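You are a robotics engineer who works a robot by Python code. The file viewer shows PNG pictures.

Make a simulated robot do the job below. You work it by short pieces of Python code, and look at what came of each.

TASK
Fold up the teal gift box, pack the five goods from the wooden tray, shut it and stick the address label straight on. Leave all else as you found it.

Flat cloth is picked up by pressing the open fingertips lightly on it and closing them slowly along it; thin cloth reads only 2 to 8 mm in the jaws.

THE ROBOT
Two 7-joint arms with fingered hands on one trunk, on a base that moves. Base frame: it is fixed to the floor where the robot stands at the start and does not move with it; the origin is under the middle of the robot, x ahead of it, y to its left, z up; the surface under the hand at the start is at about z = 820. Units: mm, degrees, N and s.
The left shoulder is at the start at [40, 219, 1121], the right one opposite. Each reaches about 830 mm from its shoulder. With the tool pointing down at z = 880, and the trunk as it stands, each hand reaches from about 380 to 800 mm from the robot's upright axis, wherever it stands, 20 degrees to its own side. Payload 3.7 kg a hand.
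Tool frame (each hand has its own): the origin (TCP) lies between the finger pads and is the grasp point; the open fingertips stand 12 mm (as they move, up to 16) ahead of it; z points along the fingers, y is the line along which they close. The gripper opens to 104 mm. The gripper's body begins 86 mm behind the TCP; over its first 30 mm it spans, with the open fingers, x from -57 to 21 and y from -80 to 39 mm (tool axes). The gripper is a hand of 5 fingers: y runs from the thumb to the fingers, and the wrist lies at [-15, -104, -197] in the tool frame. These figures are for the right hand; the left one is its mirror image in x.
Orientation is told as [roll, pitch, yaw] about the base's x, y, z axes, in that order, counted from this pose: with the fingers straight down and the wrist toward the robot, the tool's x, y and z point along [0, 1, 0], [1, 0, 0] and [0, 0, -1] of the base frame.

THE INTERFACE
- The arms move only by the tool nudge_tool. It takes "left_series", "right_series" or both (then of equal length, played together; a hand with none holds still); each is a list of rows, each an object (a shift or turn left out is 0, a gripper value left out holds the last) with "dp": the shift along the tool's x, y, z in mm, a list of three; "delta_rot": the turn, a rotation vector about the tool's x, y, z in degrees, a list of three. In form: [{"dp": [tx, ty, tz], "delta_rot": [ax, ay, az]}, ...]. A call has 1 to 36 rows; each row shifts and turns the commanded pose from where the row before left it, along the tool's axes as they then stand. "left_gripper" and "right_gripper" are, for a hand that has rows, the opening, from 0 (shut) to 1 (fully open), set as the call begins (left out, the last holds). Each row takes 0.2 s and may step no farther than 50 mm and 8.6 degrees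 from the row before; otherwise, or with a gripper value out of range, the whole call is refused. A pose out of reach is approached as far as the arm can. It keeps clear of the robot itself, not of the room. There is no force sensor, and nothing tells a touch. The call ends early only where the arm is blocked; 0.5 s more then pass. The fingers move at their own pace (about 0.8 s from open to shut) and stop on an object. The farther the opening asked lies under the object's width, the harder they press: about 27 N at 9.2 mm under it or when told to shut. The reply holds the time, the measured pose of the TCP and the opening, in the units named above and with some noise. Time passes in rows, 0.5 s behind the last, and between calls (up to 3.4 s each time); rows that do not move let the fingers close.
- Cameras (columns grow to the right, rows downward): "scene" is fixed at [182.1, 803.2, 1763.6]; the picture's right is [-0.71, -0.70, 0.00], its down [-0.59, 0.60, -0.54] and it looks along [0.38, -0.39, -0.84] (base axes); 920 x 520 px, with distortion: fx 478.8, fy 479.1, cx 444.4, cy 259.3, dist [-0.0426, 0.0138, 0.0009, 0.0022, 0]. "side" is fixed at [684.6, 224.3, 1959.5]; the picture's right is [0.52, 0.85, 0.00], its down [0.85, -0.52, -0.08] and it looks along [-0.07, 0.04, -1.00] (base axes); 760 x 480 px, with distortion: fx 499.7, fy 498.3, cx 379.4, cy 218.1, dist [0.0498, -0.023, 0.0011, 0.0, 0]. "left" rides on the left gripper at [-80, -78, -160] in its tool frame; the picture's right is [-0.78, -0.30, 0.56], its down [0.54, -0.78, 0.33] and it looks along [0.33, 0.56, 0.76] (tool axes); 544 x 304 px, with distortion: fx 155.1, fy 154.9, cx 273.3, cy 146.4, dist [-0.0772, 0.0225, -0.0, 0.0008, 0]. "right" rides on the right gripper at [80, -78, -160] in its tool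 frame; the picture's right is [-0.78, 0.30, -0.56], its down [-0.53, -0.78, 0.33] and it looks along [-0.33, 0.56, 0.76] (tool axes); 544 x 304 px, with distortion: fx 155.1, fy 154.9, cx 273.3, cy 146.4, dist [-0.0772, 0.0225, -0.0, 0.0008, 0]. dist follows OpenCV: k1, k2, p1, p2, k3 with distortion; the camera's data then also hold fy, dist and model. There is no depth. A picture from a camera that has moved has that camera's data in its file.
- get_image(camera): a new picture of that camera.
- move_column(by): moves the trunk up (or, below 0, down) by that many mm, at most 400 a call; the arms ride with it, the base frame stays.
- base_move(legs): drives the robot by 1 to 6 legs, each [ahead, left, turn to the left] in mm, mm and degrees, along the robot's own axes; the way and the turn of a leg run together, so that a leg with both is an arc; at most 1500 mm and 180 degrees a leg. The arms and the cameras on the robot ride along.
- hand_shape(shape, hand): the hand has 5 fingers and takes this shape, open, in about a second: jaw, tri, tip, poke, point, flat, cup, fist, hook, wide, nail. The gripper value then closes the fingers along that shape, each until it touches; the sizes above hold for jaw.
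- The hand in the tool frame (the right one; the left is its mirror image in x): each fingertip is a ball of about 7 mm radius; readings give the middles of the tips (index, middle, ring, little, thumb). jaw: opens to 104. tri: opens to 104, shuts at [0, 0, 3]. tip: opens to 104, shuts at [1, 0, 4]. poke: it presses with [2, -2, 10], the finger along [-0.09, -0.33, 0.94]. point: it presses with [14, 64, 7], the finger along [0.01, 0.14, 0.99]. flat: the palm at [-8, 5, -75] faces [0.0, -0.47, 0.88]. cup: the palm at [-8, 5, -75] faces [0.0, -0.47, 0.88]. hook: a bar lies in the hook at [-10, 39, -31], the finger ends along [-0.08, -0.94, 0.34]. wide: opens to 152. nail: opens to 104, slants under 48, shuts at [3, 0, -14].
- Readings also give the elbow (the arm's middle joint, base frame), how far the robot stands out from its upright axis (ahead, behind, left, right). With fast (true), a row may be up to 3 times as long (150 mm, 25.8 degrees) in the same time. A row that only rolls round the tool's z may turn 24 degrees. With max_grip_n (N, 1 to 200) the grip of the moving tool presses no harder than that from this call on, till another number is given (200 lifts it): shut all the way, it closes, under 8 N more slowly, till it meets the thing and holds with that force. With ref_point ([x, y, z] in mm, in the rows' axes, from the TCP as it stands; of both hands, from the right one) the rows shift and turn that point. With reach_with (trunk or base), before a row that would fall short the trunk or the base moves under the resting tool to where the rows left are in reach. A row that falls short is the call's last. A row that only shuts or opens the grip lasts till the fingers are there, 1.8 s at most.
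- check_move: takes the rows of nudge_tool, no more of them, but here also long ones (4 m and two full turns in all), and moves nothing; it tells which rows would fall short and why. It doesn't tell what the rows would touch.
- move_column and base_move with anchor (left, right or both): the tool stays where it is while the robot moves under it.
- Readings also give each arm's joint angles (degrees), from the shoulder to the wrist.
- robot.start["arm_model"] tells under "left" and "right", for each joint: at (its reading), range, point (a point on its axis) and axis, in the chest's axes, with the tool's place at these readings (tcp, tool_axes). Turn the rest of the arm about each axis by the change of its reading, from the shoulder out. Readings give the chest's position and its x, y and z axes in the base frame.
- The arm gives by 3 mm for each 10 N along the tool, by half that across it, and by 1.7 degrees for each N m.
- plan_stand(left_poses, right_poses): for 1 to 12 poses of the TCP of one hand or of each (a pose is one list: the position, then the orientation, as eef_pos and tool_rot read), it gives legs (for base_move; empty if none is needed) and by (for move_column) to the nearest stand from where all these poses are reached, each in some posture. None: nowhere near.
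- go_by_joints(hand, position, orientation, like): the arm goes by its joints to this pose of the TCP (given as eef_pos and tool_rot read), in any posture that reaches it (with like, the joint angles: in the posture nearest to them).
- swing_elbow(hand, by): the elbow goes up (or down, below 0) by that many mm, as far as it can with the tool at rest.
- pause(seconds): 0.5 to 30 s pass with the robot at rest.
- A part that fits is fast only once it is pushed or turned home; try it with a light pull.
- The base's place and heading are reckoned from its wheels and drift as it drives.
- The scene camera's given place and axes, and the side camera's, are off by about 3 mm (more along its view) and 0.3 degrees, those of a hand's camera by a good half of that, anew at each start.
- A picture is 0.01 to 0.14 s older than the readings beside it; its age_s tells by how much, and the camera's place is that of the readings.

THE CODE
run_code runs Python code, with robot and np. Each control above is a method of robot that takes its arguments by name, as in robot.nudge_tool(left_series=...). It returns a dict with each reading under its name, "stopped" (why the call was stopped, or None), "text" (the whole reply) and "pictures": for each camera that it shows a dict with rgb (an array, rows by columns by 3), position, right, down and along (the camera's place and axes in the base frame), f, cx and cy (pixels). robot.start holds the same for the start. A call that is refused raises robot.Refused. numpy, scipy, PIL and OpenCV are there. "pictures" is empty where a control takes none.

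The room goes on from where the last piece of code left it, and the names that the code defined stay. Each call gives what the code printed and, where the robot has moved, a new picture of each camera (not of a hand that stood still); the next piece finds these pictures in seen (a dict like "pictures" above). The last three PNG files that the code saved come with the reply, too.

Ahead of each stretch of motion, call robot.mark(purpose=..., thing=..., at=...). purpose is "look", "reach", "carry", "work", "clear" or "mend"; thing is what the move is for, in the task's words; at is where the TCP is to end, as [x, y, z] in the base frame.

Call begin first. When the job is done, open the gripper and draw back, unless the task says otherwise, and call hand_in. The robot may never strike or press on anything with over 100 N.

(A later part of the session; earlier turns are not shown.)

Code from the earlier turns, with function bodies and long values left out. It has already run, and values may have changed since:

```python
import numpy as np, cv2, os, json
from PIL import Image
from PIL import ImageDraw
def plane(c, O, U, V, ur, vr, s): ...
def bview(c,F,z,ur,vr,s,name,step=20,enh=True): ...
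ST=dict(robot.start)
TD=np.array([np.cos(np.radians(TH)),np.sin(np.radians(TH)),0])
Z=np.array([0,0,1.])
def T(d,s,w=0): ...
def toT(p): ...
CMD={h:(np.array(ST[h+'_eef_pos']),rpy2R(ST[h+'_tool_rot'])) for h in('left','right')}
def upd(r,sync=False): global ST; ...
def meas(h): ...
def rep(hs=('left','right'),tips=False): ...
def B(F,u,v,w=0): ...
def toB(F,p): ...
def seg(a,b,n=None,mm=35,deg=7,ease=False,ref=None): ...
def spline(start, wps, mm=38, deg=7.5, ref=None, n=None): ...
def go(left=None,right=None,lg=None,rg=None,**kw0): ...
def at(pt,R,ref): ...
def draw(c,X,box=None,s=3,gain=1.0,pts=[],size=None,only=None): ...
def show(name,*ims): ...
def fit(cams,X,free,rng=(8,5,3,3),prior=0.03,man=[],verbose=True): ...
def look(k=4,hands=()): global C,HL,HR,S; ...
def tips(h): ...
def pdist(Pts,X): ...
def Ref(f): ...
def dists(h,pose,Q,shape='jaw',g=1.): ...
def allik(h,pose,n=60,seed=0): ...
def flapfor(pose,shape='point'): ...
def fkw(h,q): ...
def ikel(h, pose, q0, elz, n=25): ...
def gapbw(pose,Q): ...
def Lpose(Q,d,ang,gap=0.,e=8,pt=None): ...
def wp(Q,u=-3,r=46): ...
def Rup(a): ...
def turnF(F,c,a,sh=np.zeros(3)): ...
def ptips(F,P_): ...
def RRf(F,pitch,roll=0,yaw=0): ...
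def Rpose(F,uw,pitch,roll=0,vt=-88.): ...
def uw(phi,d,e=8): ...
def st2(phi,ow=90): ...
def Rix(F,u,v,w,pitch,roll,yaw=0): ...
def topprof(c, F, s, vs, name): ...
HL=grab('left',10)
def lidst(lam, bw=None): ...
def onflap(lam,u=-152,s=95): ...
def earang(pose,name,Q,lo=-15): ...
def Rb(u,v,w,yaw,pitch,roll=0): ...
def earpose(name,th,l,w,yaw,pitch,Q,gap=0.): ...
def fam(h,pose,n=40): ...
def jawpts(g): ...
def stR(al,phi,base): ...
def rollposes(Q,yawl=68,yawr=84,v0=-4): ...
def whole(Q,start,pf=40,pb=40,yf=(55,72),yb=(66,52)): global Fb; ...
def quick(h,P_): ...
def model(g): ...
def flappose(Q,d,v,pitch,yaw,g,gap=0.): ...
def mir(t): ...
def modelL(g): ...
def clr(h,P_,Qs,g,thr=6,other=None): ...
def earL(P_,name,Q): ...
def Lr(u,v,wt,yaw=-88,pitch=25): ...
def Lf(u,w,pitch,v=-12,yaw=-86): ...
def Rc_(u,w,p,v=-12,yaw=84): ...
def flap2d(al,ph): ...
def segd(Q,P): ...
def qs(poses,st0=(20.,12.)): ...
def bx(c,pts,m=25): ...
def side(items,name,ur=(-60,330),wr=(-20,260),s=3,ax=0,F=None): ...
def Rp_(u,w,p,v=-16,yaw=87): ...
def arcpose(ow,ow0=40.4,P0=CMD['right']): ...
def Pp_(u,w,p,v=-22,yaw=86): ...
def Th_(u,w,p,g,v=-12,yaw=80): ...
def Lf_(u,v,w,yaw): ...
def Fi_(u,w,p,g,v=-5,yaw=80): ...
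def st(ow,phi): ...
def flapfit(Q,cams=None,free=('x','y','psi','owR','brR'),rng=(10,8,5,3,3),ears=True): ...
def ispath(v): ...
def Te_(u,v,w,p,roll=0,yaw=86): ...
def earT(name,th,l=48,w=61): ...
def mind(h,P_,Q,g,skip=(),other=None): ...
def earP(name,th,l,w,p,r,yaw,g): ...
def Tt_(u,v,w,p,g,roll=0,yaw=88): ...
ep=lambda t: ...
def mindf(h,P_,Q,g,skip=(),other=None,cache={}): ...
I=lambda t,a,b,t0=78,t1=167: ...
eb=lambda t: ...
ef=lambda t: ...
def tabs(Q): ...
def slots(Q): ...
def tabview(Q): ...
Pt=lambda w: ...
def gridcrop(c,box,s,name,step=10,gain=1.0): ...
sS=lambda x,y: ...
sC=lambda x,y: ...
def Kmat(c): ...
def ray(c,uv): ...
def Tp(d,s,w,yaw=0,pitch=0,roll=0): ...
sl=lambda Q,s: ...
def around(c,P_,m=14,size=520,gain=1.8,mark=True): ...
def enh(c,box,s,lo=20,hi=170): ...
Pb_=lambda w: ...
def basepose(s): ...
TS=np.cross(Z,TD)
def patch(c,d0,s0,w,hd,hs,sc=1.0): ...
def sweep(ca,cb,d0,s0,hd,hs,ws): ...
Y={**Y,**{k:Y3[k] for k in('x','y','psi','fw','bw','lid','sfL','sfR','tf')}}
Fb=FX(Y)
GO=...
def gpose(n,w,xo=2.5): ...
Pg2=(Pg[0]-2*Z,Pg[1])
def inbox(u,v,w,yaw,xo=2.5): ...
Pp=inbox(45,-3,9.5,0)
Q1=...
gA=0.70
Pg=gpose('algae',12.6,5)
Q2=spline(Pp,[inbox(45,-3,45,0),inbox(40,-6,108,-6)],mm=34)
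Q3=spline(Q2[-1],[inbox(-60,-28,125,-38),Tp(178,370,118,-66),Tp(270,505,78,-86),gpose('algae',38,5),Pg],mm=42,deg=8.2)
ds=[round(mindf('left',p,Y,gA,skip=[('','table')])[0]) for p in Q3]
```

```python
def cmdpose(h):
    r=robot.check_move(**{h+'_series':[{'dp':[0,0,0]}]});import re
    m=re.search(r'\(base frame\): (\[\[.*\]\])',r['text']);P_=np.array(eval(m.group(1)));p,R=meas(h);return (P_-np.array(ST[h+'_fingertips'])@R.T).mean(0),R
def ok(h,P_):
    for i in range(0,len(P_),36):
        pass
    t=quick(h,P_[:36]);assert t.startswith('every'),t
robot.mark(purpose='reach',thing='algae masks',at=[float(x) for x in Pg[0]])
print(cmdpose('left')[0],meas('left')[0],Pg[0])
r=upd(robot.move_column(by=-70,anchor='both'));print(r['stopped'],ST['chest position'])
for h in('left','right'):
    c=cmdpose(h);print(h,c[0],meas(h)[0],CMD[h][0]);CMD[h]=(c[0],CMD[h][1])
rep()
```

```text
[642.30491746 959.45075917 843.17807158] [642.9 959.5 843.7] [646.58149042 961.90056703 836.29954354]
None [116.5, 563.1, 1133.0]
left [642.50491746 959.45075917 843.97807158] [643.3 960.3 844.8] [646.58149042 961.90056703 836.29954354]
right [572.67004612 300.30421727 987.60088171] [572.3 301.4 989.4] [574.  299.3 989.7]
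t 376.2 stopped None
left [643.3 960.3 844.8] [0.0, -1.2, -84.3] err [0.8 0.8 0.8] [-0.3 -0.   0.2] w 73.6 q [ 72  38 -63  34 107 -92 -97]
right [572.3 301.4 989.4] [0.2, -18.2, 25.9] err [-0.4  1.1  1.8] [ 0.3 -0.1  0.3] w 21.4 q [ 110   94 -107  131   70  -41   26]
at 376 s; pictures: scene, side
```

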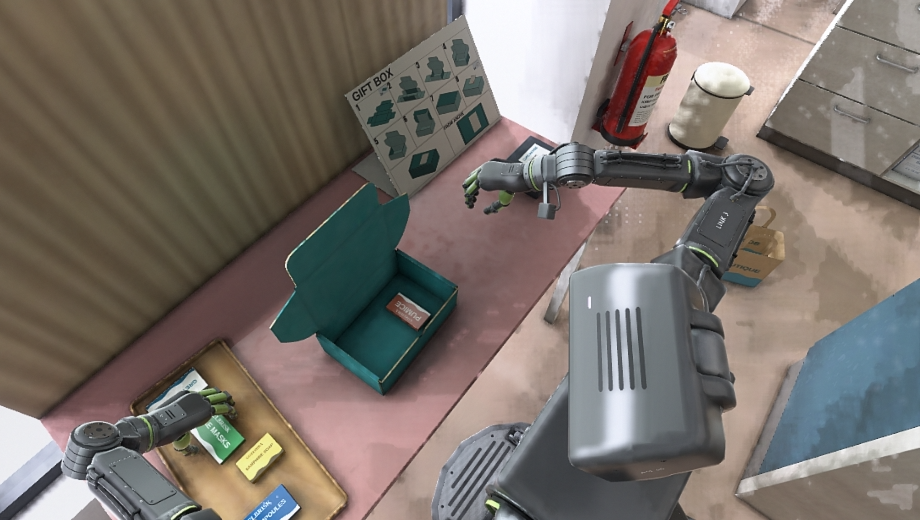

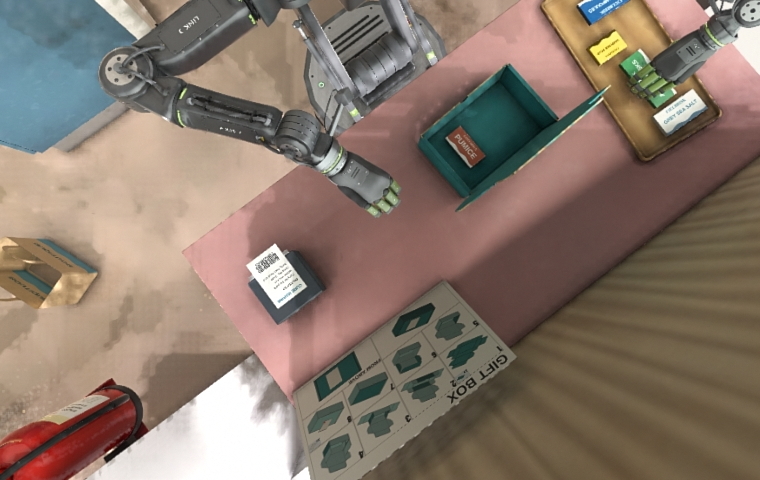

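```python
def itemclr(P_,n,xo):
    wd,ln,th=GO[n][3:];xs=np.linspace(-ln/2,ln/2,7)+xo;pts=np.array([[x,y,z] for x in xs for y in(-wd/2,0,wd/2) for z in(11,11-th)])
    out=[]
    for p,R in P_:
        D=pdist(p+pts@R.T,Y);out.append(round(min(d.min() for k,d in D.items() if k not in('fl','table'))))
    return out
def handclr(P_,g,h='left'): return [round(mindf(h,p,Y,g,skip=[('','table'),('','fl')])[0]) for p in P_]
robot.mark(purpose='reach',thing='algae masks',at=[float(x) for x in Pg[0]])
P_=seg(CMD['left'],Pg,n=2);ok('left',P_);go(left=P_)
go(left=[Pg],lg=0.485);rep(('left',));print([np.round(toT(t),1).tolist() for t in tips('left')])
Pp=inbox(-52,1.5,10.5,-90,5)
Q1=spline(Pg,[(Pg[0]+35*Z,Pg[1]),Tp(240,490,98,-89),Tp(186,370,118,-88),inbox(-58,-2,112,-90,5),inbox(-52,1.5,75,-90,5),inbox(-52,1.5,28,-90,5),Pp],mm=42)
print(len(Q1),quick('left',Q1),handclr(Q1,.56),itemclr(Q1,'algae',5))
look(3,('left',));show('a.png',enh(HL,[190,90,400,280],4,0,255));bview(S,Fb,14,(-130,130),(-90,90),3,'b.png',enh=False)
```

```text
t 378.8 stopped None
left [647.2 961.3 836.1] [0.0, -0.9, -84.2] err [ 0.6 -0.6 -0.2] [-0.   0.   0.3] w 50.3 q [  73   35  -63   28  106  -92 -100]
[[317.6, 496.6, 13.0], [333.5, 496.4, 12.8], [349.6, 496.1, 17.0], [365.6, 500.5, 29.2], [322.1, 563.4, 12.9]]
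13 every row is in reach [99, 99, 96, 66, 39, 34, 42, 22, 37, 22, 22, 17, 17] [183, 161, 140, 110, 76, 45, 25, 24, 22, 23, 16, 14, 10]
at 379 s; pictures: scene, left, side, a.png, b.png
```

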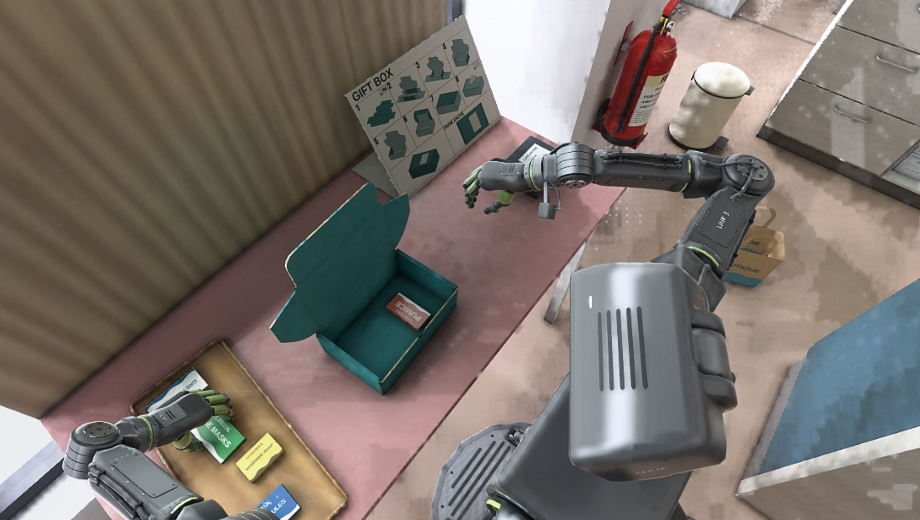

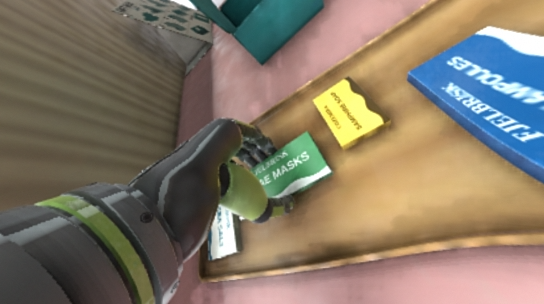

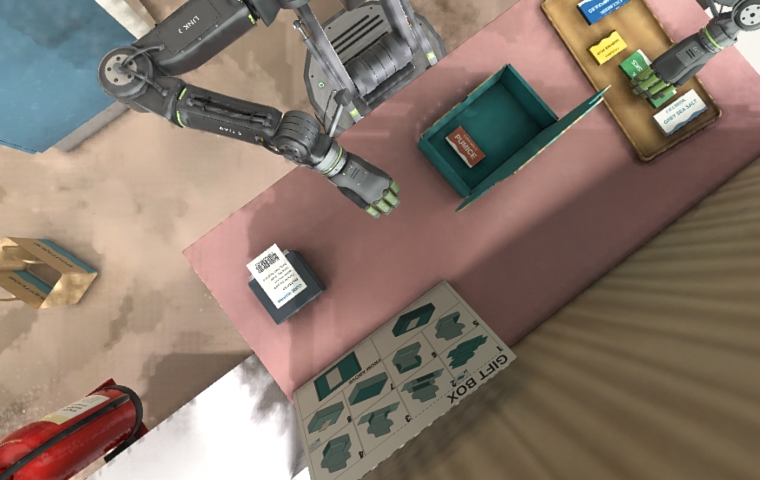

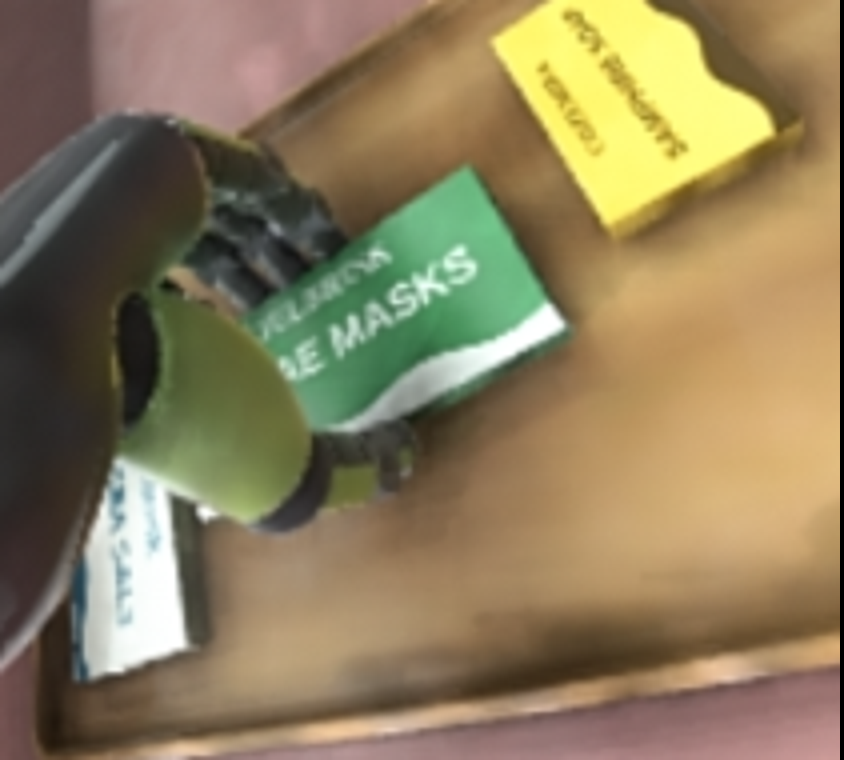

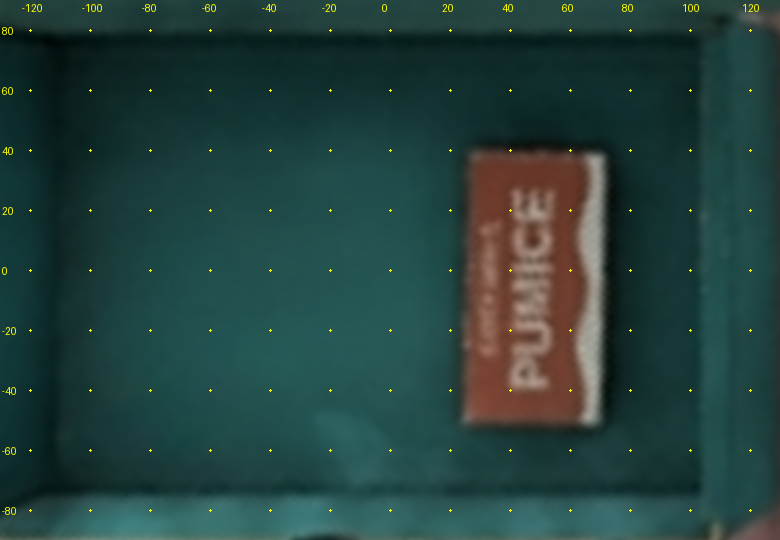

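```python
robot.mark(purpose='carry',thing='algae masks',at=[float(x) for x in Pp[0]])
k=len(Q1)-3
go(left=[Pg]+Q1[:k],lg=0.44);rep(('left',));print(np.round(toB(Fb,meas('left')[0])))
look(3,('left',))
def heldview(n,xo,c=None):
    p,R=meas('left');wd,ln,th=GO[n][3:];cs=[p+R@np.array([xo+x,y,11-th]) for x in(-ln/2,ln/2) for y in(-wd/2,wd/2)]
    show('a.png',draw(HL,Y,box=[170,60,420,290],s=2.6,only=[],pts=cs),draw(S,Y,box=bx(S,np.array(cs),40),size=598,only=[],pts=cs))
heldview('algae',5)
```

```text
t 381.5 stopped None
left [544.5 651.4 937.8] [0.0, -0.5, -81.5] err [ 0.6 -0.   1. ] [0.2 0.  0.1] w 50.8 q [ 71  36 -65 103  94 -72 -26]
[-79.  -9. 118.]
at 382 s; pictures: scene, left, side, a.png
```

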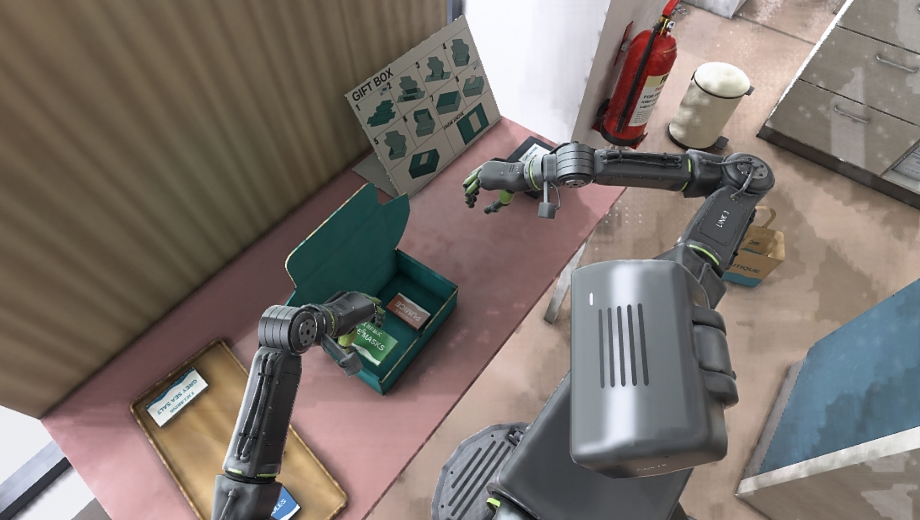

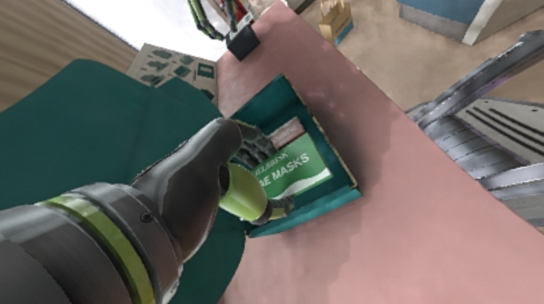

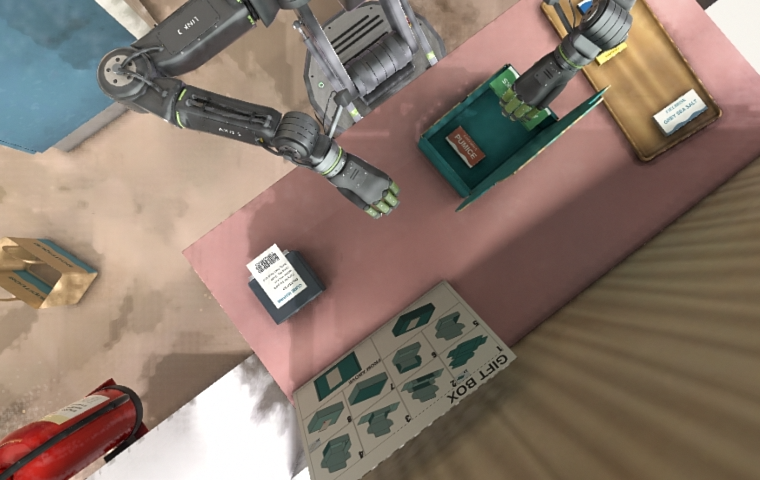

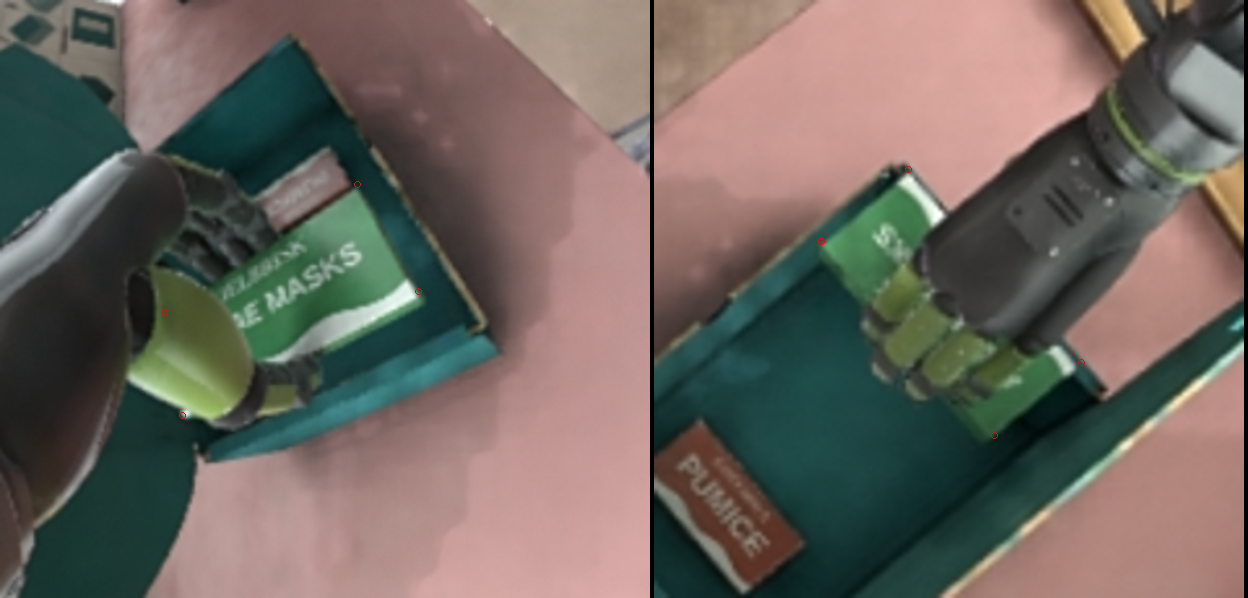

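```python
GO['amp']=(126.3,572,-4.5,55,121,14)
Qd_=spline(CMD['left'],[inbox(-54,0,100,-90,5),inbox(-52,1.5,70,-90,5),inbox(-52,1.5,28,-90,5),Pp],mm=30);ok('left',Qd_);print(itemclr(Qd_,'algae',5))
go(left=Qd_);rep(('left',))
def leave(u,v,w,nxt,xo,via,g):
    Pg=gpose(nxt,12.6,xo)
    return spline(CMD['left'],[inbox(u,v,w+35,-90,5),inbox(u-3,v-3,108,-88,5)]+via+[gpose(nxt,36,xo),Pg],mm=42,deg=8.2),Pg
Q3,Pg=leave(-52,1.5,10.5,'amp',5,[Tp(175,340,125,-62),Tp(138,520,80,-18)],.68)
print(len(Q3),quick('left',Q3),handclr(Q3,.68));ok('left',Q3);assert min(handclr(Q3,.68))>9
robot.mark(purpose='reach',thing='ampoules',at=[float(x) for x in Pg[0]])
go(left=[CMD['left']]+Q3,lg=.68);rep(('left',));print([np.round(toT(t),1).tolist() for t in tips('left')])
look(3,('left',));show('a.png',enh(HL,[190,90,400,280],4,0,255));bview(S,Fb,14,(-130,130),(-90,90),3,'b.png',enh=False)
```

```text
[18, 15, 13, 10]
t 382.8 stopped None
left [554.7 624.9 835.3] [0.0, -1.1, -81.1] err [ 0.5 -0.4  1.1] [-0.2 -0.   0.4] w 51.2 q [ 62  32 -71  96  86 -62 -31]
14 every row is in reach [12, 16, 24, 33, 30, 34, 35, 62, 92, 99, 99, 99, 99, 99]
t 386.9 stopped None
left [448.1 978.  836.6] [-0.3, -0.8, 1.6] err [0.2 1.2 0.3] [-0.3  0.1  0.3] w 72.0 q [ 51  96 -76 127  48 -38  49]
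[[168.7, 558.9, 12.8], [169.4, 576.2, 13.0], [170.9, 591.5, 17.8], [174.1, 608.5, 30.3], [81.9, 571.6, 13.1]]
at 387 s; pictures: scene, left, side, a.png, b.png
```

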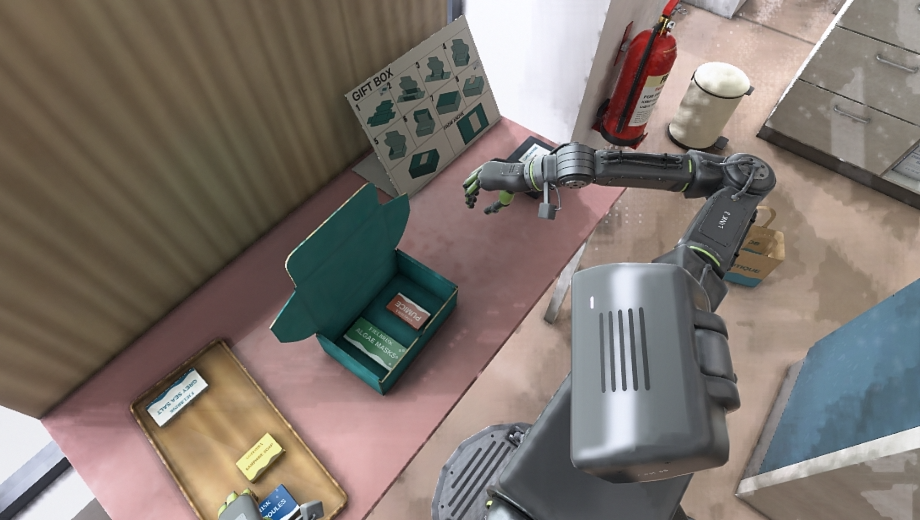

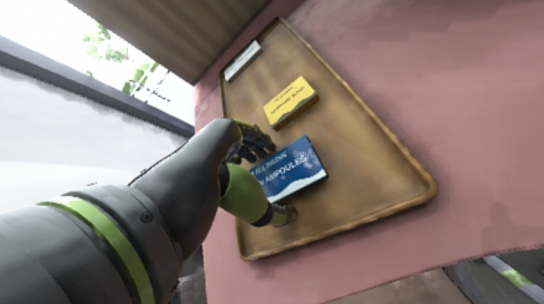

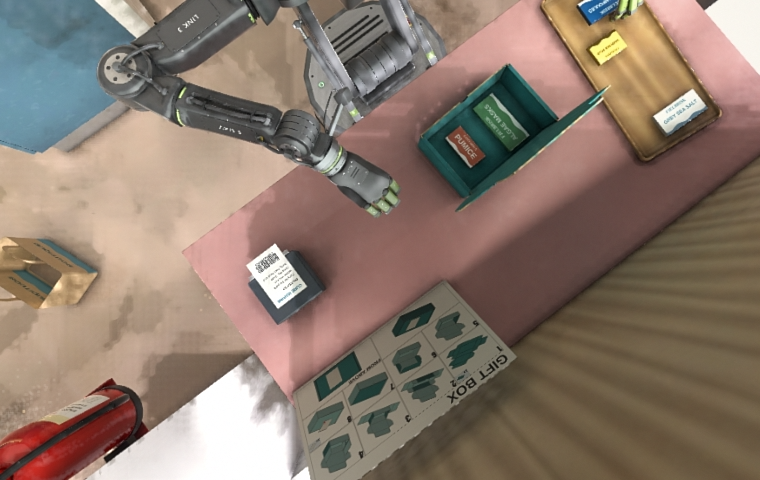

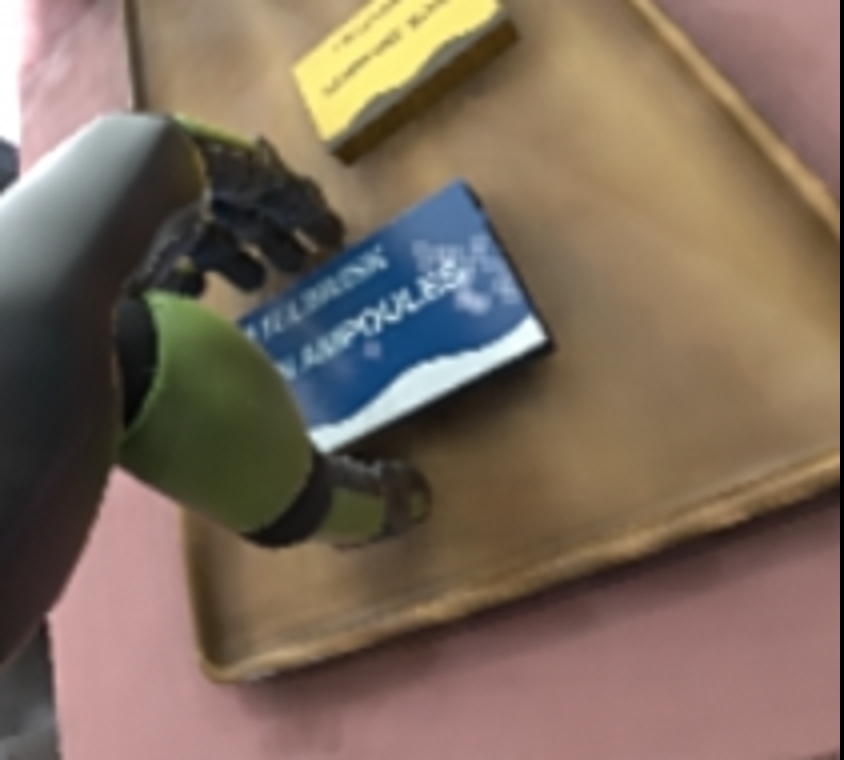

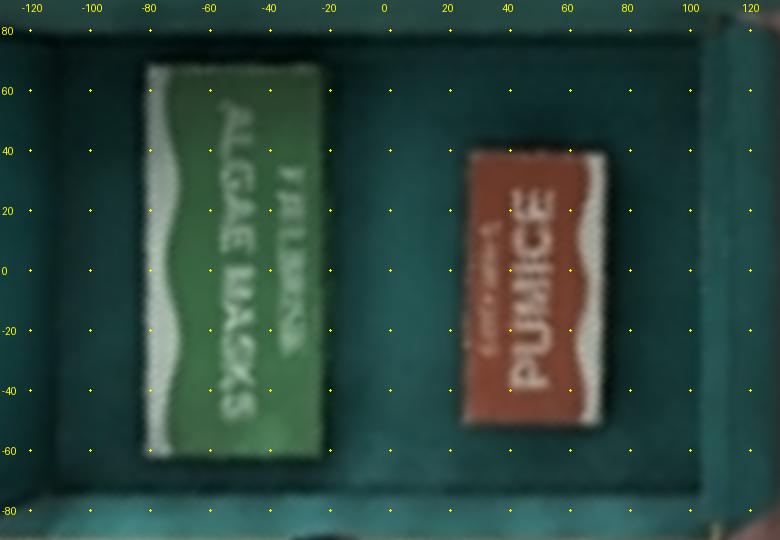

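```python
def carrypath(via,u,v,w):
    P0=CMD['left'];return spline(P0,[(P0[0]+32*Z,P0[1])]+via+[inbox(u-6,v-4,113,-89,5),inbox(u,v,80,-90,5),inbox(u,v,w+16,-90,5),inbox(u,v,w,-90,5)],mm=42,deg=8.2)
Q1=carrypath([Tp(140,510,90,-20),Tp(176,345,122,-64)],-52,3,22.5)
print(len(Q1),handclr(Q1,.55),itemclr(Q1,'amp',5));ok('left',Q1);assert min(handclr(Q1,.55))>10 and min(itemclr(Q1,'amp',5))>9
robot.mark(purpose='carry',thing='ampoules',at=[float(x) for x in Q1[-1][0]])
go(left=[CMD['left']],lg=.41);rep(('left',));assert 44<ST['left_width']<60
go(left=Q1[:-3]);rep(('left',));print(np.round(toB(Fb,meas('left')[0])))
look(3,('left',));heldview('amp',5)
```

```text
14 [99, 99, 99, 99, 99, 73, 44, 34, 27, 36, 25, 27, 18, 17] [229, 199, 163, 135, 109, 84, 60, 38, 26, 25, 23, 23, 18, 15]
t 387.6 stopped None
left [445.9 976.8 837.7] [-0.3, -0.8, 1.6] err [-2.  -0.   1.4] [-0.3  0.1  0.3] w 52.5 q [ 51  96 -76 127  48 -38  49]
t 391.1 stopped None
left [546.3 653.4 940.3] [0.0, -0.7, -74.2] err [2.5 0.7 0.9] [-0.  -0.   0.3] w 47.5 q [ 72  38 -66 106  90 -70 -17]
[-81.  -7. 120.]
at 391 s; pictures: scene, left, side, a.png
```

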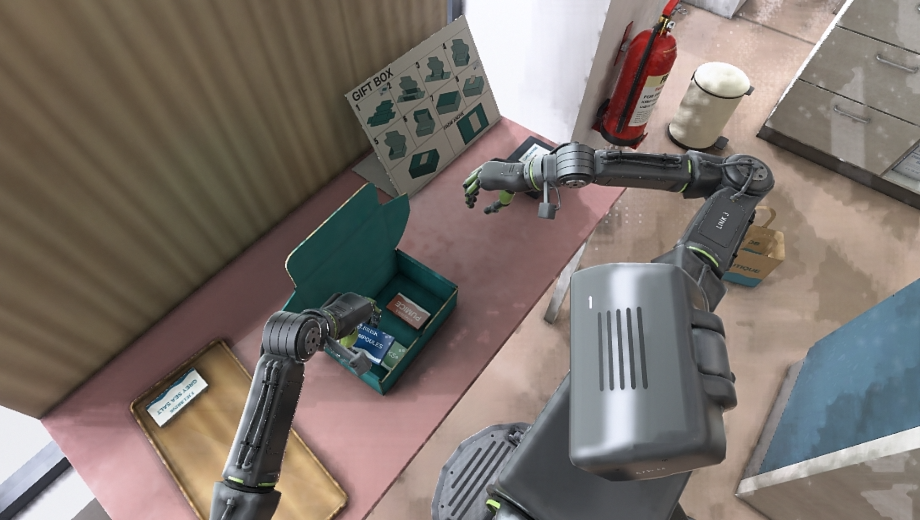

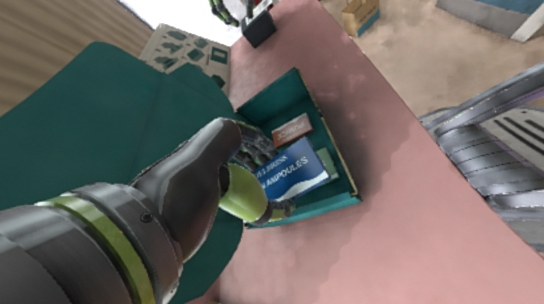

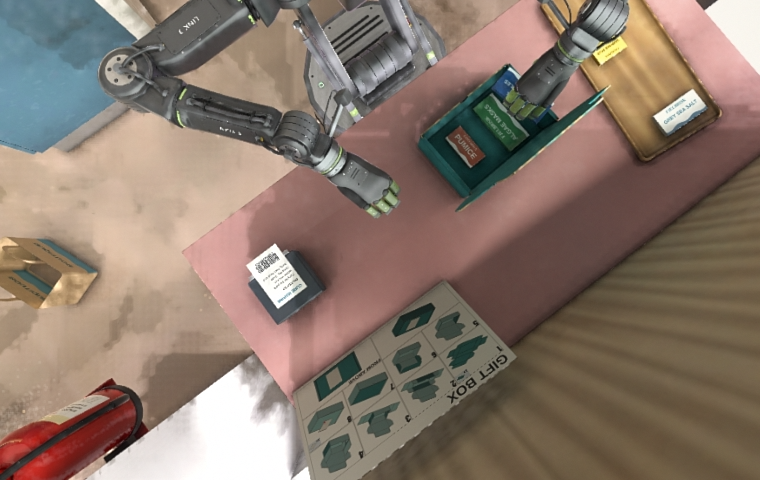

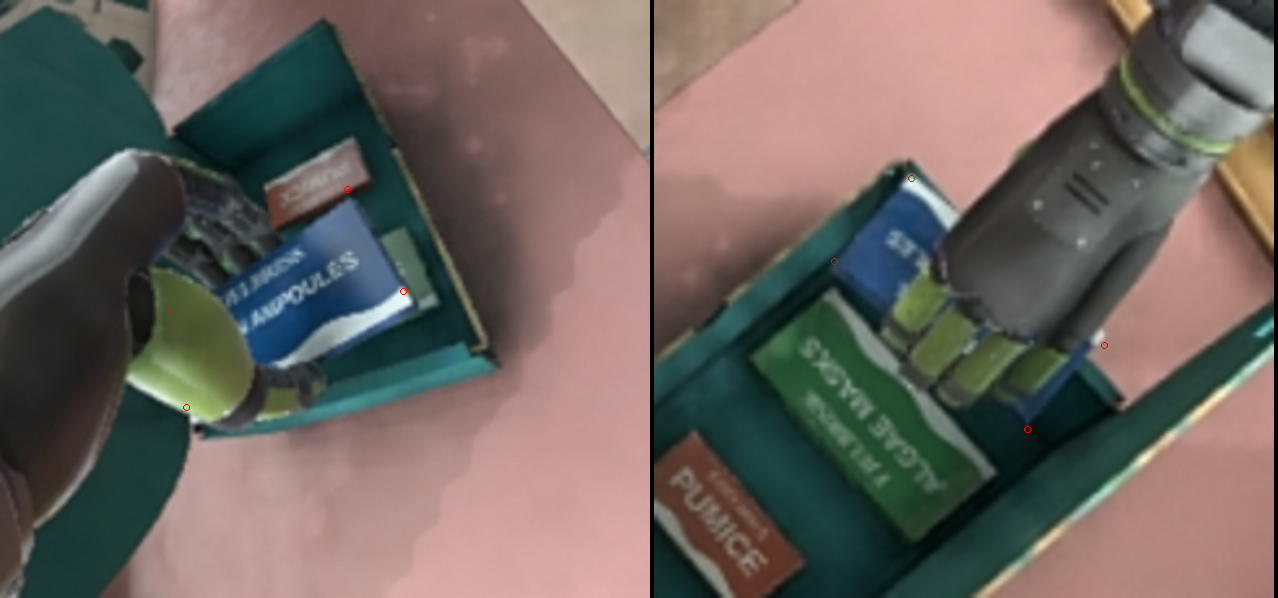

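```python
look(10)
def tview(c,d0,s0,w,hd,hs,sc=6):
    im=Image.fromarray(np.clip(plane(c,T(d0,s0,w),-TS,TD,(-hs,hs),(-hd,hd),sc)*1.5,0,255).astype(np.uint8));d=ImageDraw.Draw(im)
    for k in range(-int(hd//10)*10,hd,10):d.text((2,(hd-k)*sc-5),str(d0+k),fill='red');d.line([22,(hd-k)*sc,30,(hd-k)*sc],fill='red')
    for k in range(-int(hs//20)*20,hs,20):d.text(((hs-k)*sc-8,2),str(s0+k),fill='red')
    return np.array(im)
show('a.png',tview(S,450,540,13,55,65,5.5),tview(C,450,540,13,55,65,5.5))
print(sweep(S,C,484,540,9,45,np.arange(-4,26,.5)),sweep(S,C,300,425,60,9,np.arange(-4,26,.5)))
```

```text
(12.0, 0.47) (-4.0, 0.01)
at 391 s; pictures: a.png
```

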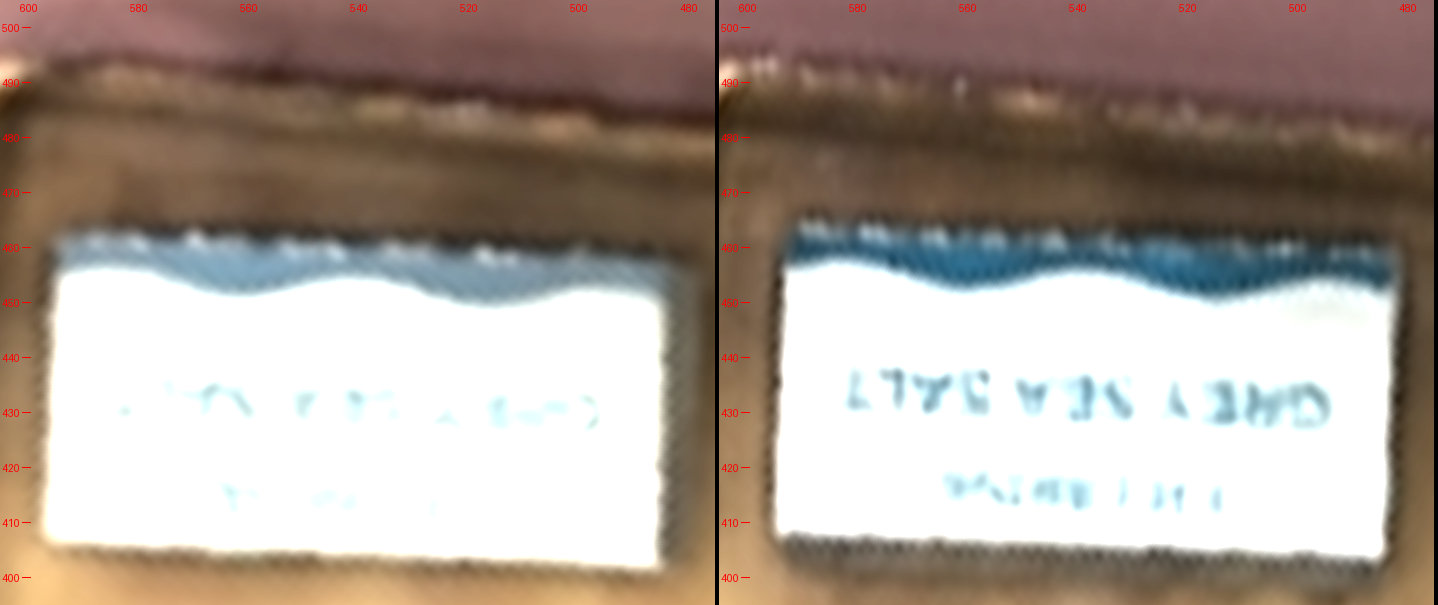

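```python
GO['salt']=(429.8,537.5,-2.4,56,111,12)
Qd_=spline(CMD['left'],[inbox(-54,2,100,-89,5),inbox(-52,4,72,-90,5),inbox(-52,4,38,-90,5),inbox(-52,4,22.5,-90,5)],mm=30);ok('left',Qd_);print(itemclr(Qd_,'amp',5))
go(left=Qd_);rep(('left',))
Q3,Pg=leave(-52,4,22.5,'salt',5,[Tp(178,345,122,-64),Tp(255,500,100,-32),Tp(400,535,66,-6)],.66)
print(len(Q3),quick('left',Q3),handclr(Q3,.66));ok('left',Q3);assert min(handclr(Q3,.66))>9
robot.mark(purpose='reach',thing='grey sea salt',at=[float(x) for x in Pg[0]])
go(left=[CMD['left']]+Q3,lg=.66);rep(('left',));print([np.round(toT(t),1).tolist() for t in tips('left')])
look(3,('left',));show('a.png',enh(HL,[190,90,400,280],4,0,255));bview(S,Fb,26,(-130,130),(-90,90),3,'b.png',enh=False)
```

```text
[22, 18, 16, 14]
t 392.3 stopped None
left [557.1 625.3 848.3] [0.0, -1.1, -81.2] err [ 0.4 -0.3  2.1] [-0.2 -0.   0.3] w 47.5 q [ 63  32 -70  97  86 -64 -30]
16 every row is in reach [13, 22, 22, 37, 25, 30, 25, 48, 66, 97, 99, 99, 99, 99, 99, 99]
t 397.5 stopped None
left [754.3 972.6 836.3] [-0.1, -0.8, 3.6] err [ 0.8 -0.6  0. ] [-0.1  0.1  0.2] w 70.5 q [ 67  39 -63  54  61 -52  12]
[[471.1, 524.8, 13.0], [472.5, 540.8, 12.5], [473.4, 558.2, 15.9], [474.9, 572.0, 30.3], [389.0, 534.1, 12.6]]
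at 398 s; pictures: scene, left, side, a.png, b.png
```

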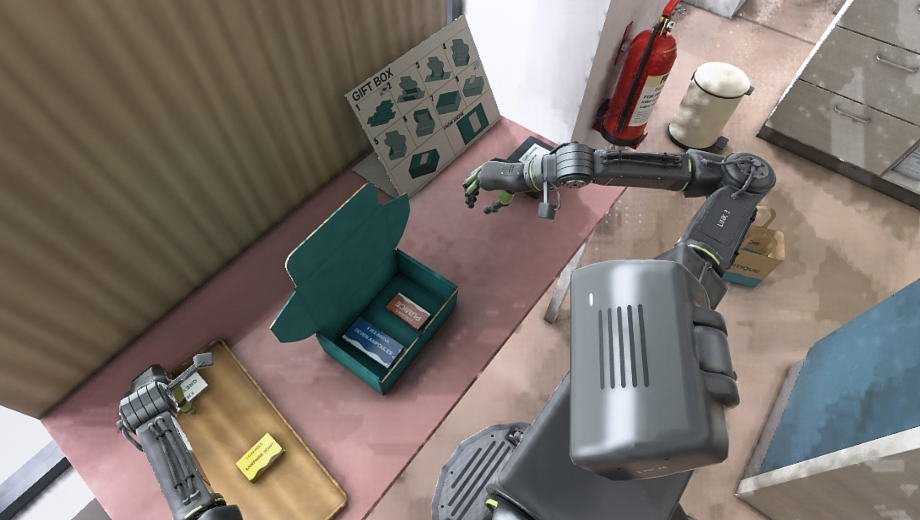

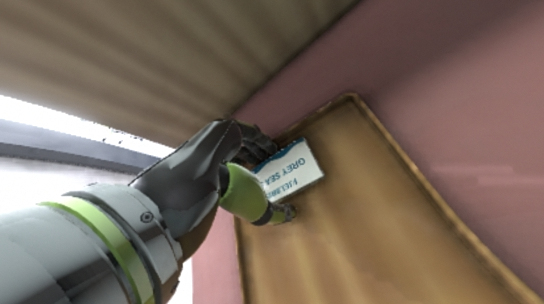

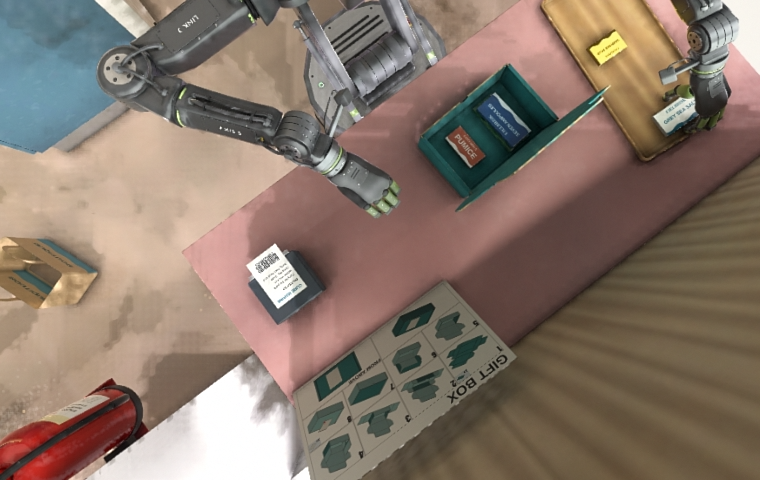

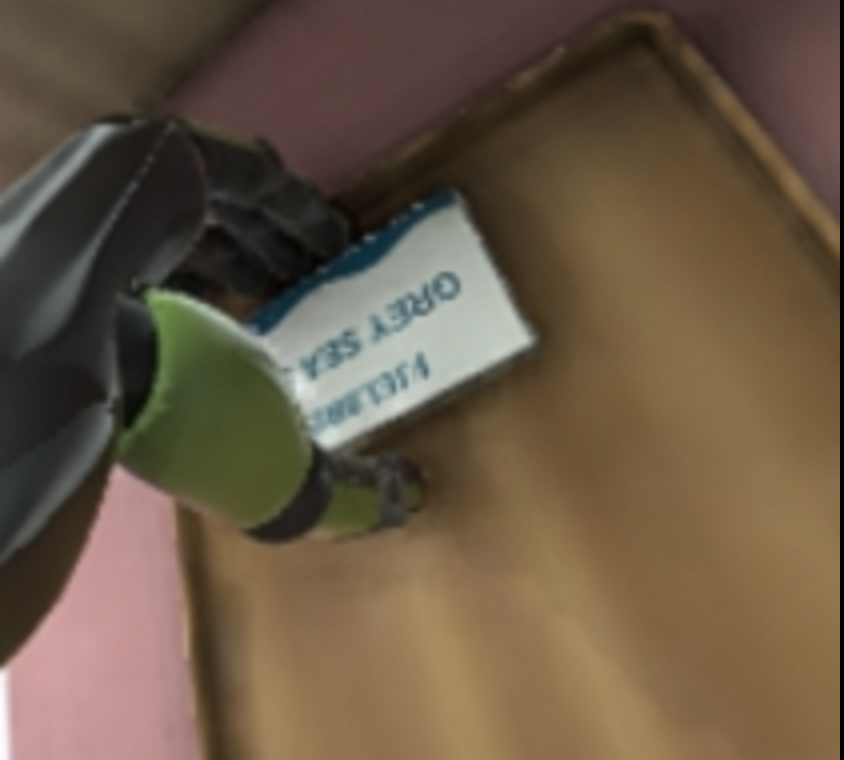

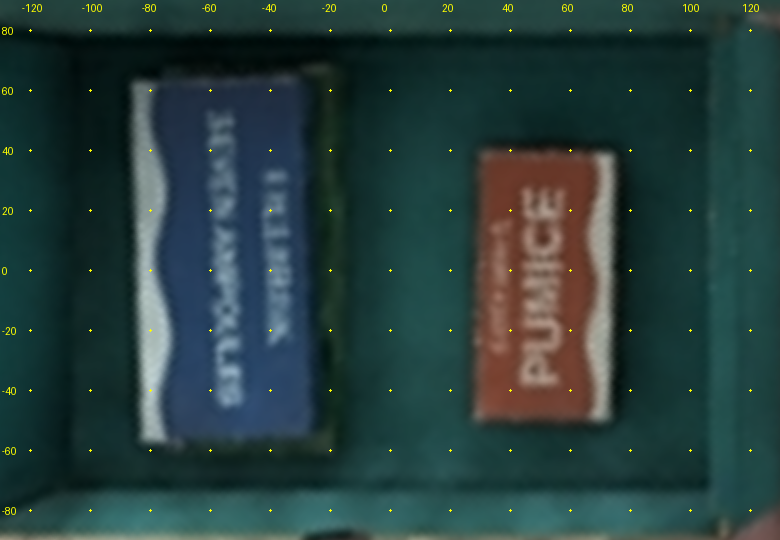

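```python
import inspect
robot.mark(purpose='reach',thing='sea salt',at=[float(x) for x in CMD['left'][0]])
r=go(left=[CMD['left']],lg=0.42)
rep(r) if False else None
print(r['text'][:900])
P_=carrypath([Tp(400,535,66,-6),Tp(255,500,100,-32),Tp(178,345,122,-64)],-54,4,37)
print(len(P_),quick('left',P_));print(itemclr(P_,'salt',5));print(handclr(P_,0.5))
look(3,('left',));heldview('salt',5)
```

```text
t: 398.8
left_eef_pos: [754.6, 975.0, 837.3]
left_tool_rot: [0.0, -0.6, 3.7]
left_width: 43.4
left_shape: jaw
left_fingertips: [[-5.5, 28.7, 3.9], [11.1, 28.5, 4.3], [27.2, 28.7, 0.2], [42.1, 24.5, -11.2], [-0.4, -34.2, 2.7]]
left_joint angles: [67.1, 38.7, -63.0, 54.2, 61.5, -52.1, 11.8]
left_elbow: [352.7, 996.2, 1046.3]
right_eef_pos: [573.3, 300.9, 989.0]
right_tool_rot: [0.2, -18.2, 25.9]
right_width: 21.4
right_shape: jaw
right_fingertips: [[6.0, 16.5, 3.9], [-11.4, 16.9, 3.8], [-28.8, 17.5, 0.0], [-42.6, 20.2, -12.0], [-0.3, -18.3, 3.5]]
right_joint angles: [109.9, 94.1, -107.8, 130.7, 69.1, -40.3, 26.2]
right_elbow: [203.6, 33.5, 1130.1]
left joints allow a turn about the tool's z of: [30.0, -80.0]
trunk travel left (down, up): [-373.0, 99.0]
robot x, y, heading: [114.8, 561.5, 5.9]
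stands out: [744.0, 360.0, 476.0, 604.0]
chest position: [113.6, 561.7, 1137.0]
chest axes: [[0.99
15 every row is in reach
[201, 178, 162, 138, 119, 107, 102, 85, 54, 29, 26, 24, 30, 23, 20]
[99, 99, 99, 99, 99, 93, 63, 46, 24, 34, 26, 27, 30, 21, 18]
at 399 s; pictures: scene, left, side, a.png
```

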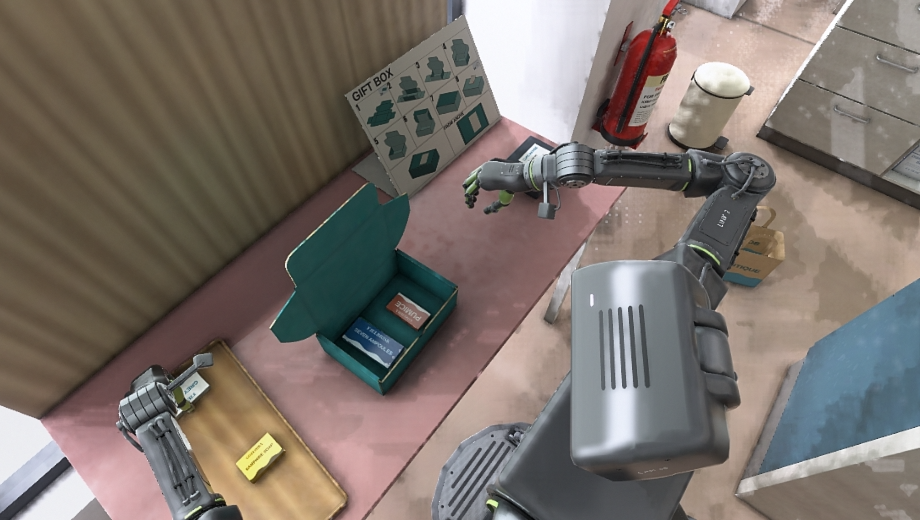

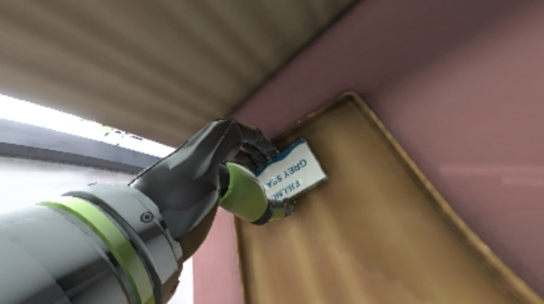

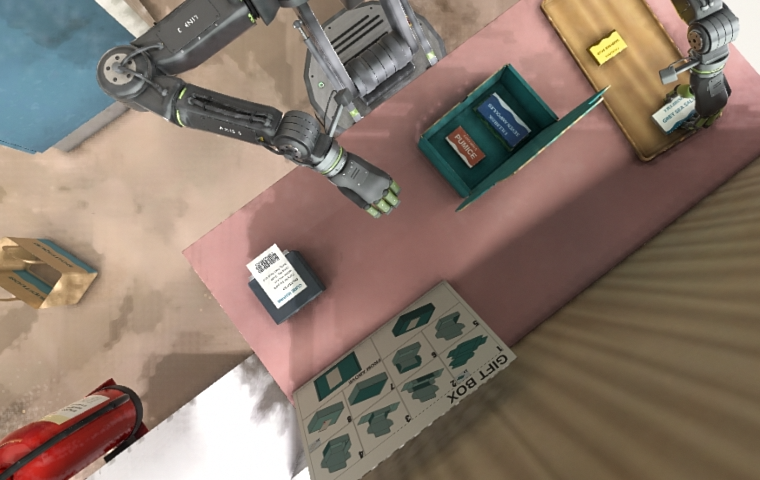

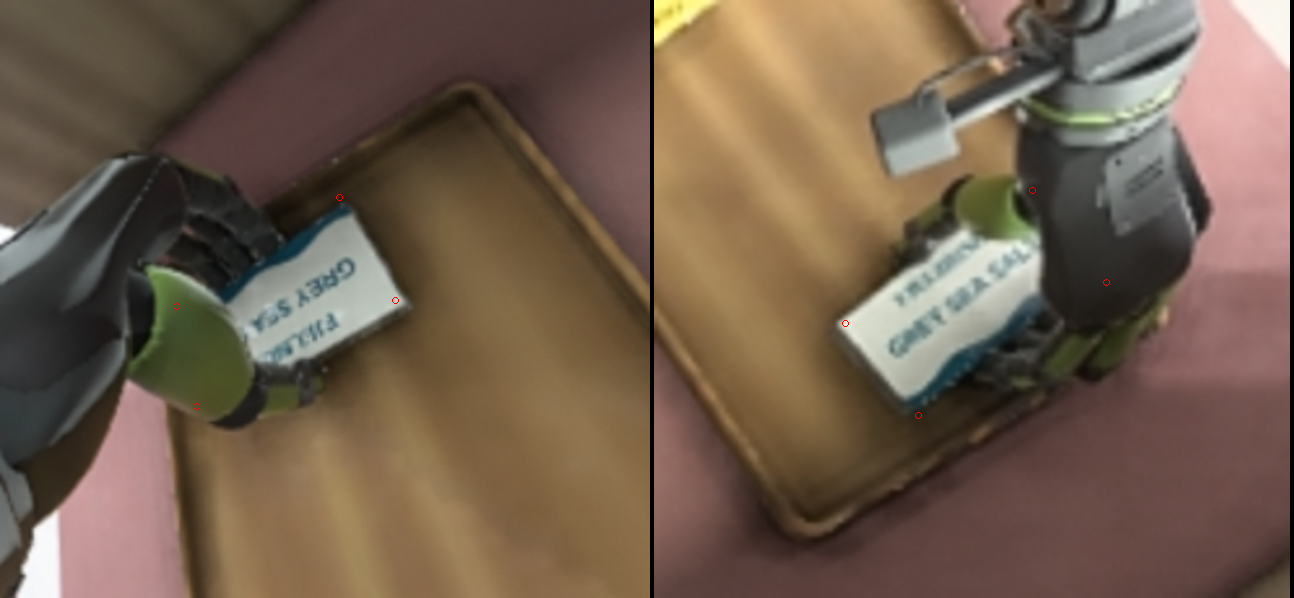

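```python
r=go(left=[CMD['left']],lg=0.34)
print(r['text'][:330])
look(3,('left',));heldview('salt',5)
```

```text
t: 399.5
left_eef_pos: [754.9, 974.7, 837.4]
left_tool_rot: [-0.1, -0.8, 3.6]
left_width: 42.1
left_shape: jaw
left_fingertips: [[-6.3, 28.0, 4.6], [11.1, 28.0, 4.2], [27.7, 28.3, -0.1], [42.0, 23.2, -11.8], [-0.4, -34.2, 2.7]]
left_joint angles: [67.0, 38.8, -63.0, 54.4, 61.4, -51.9, 12.0]
left_elbow: [350.2, 993.1, 1045.3]
rig
at 400 s; pictures: scene, side, a.png
```

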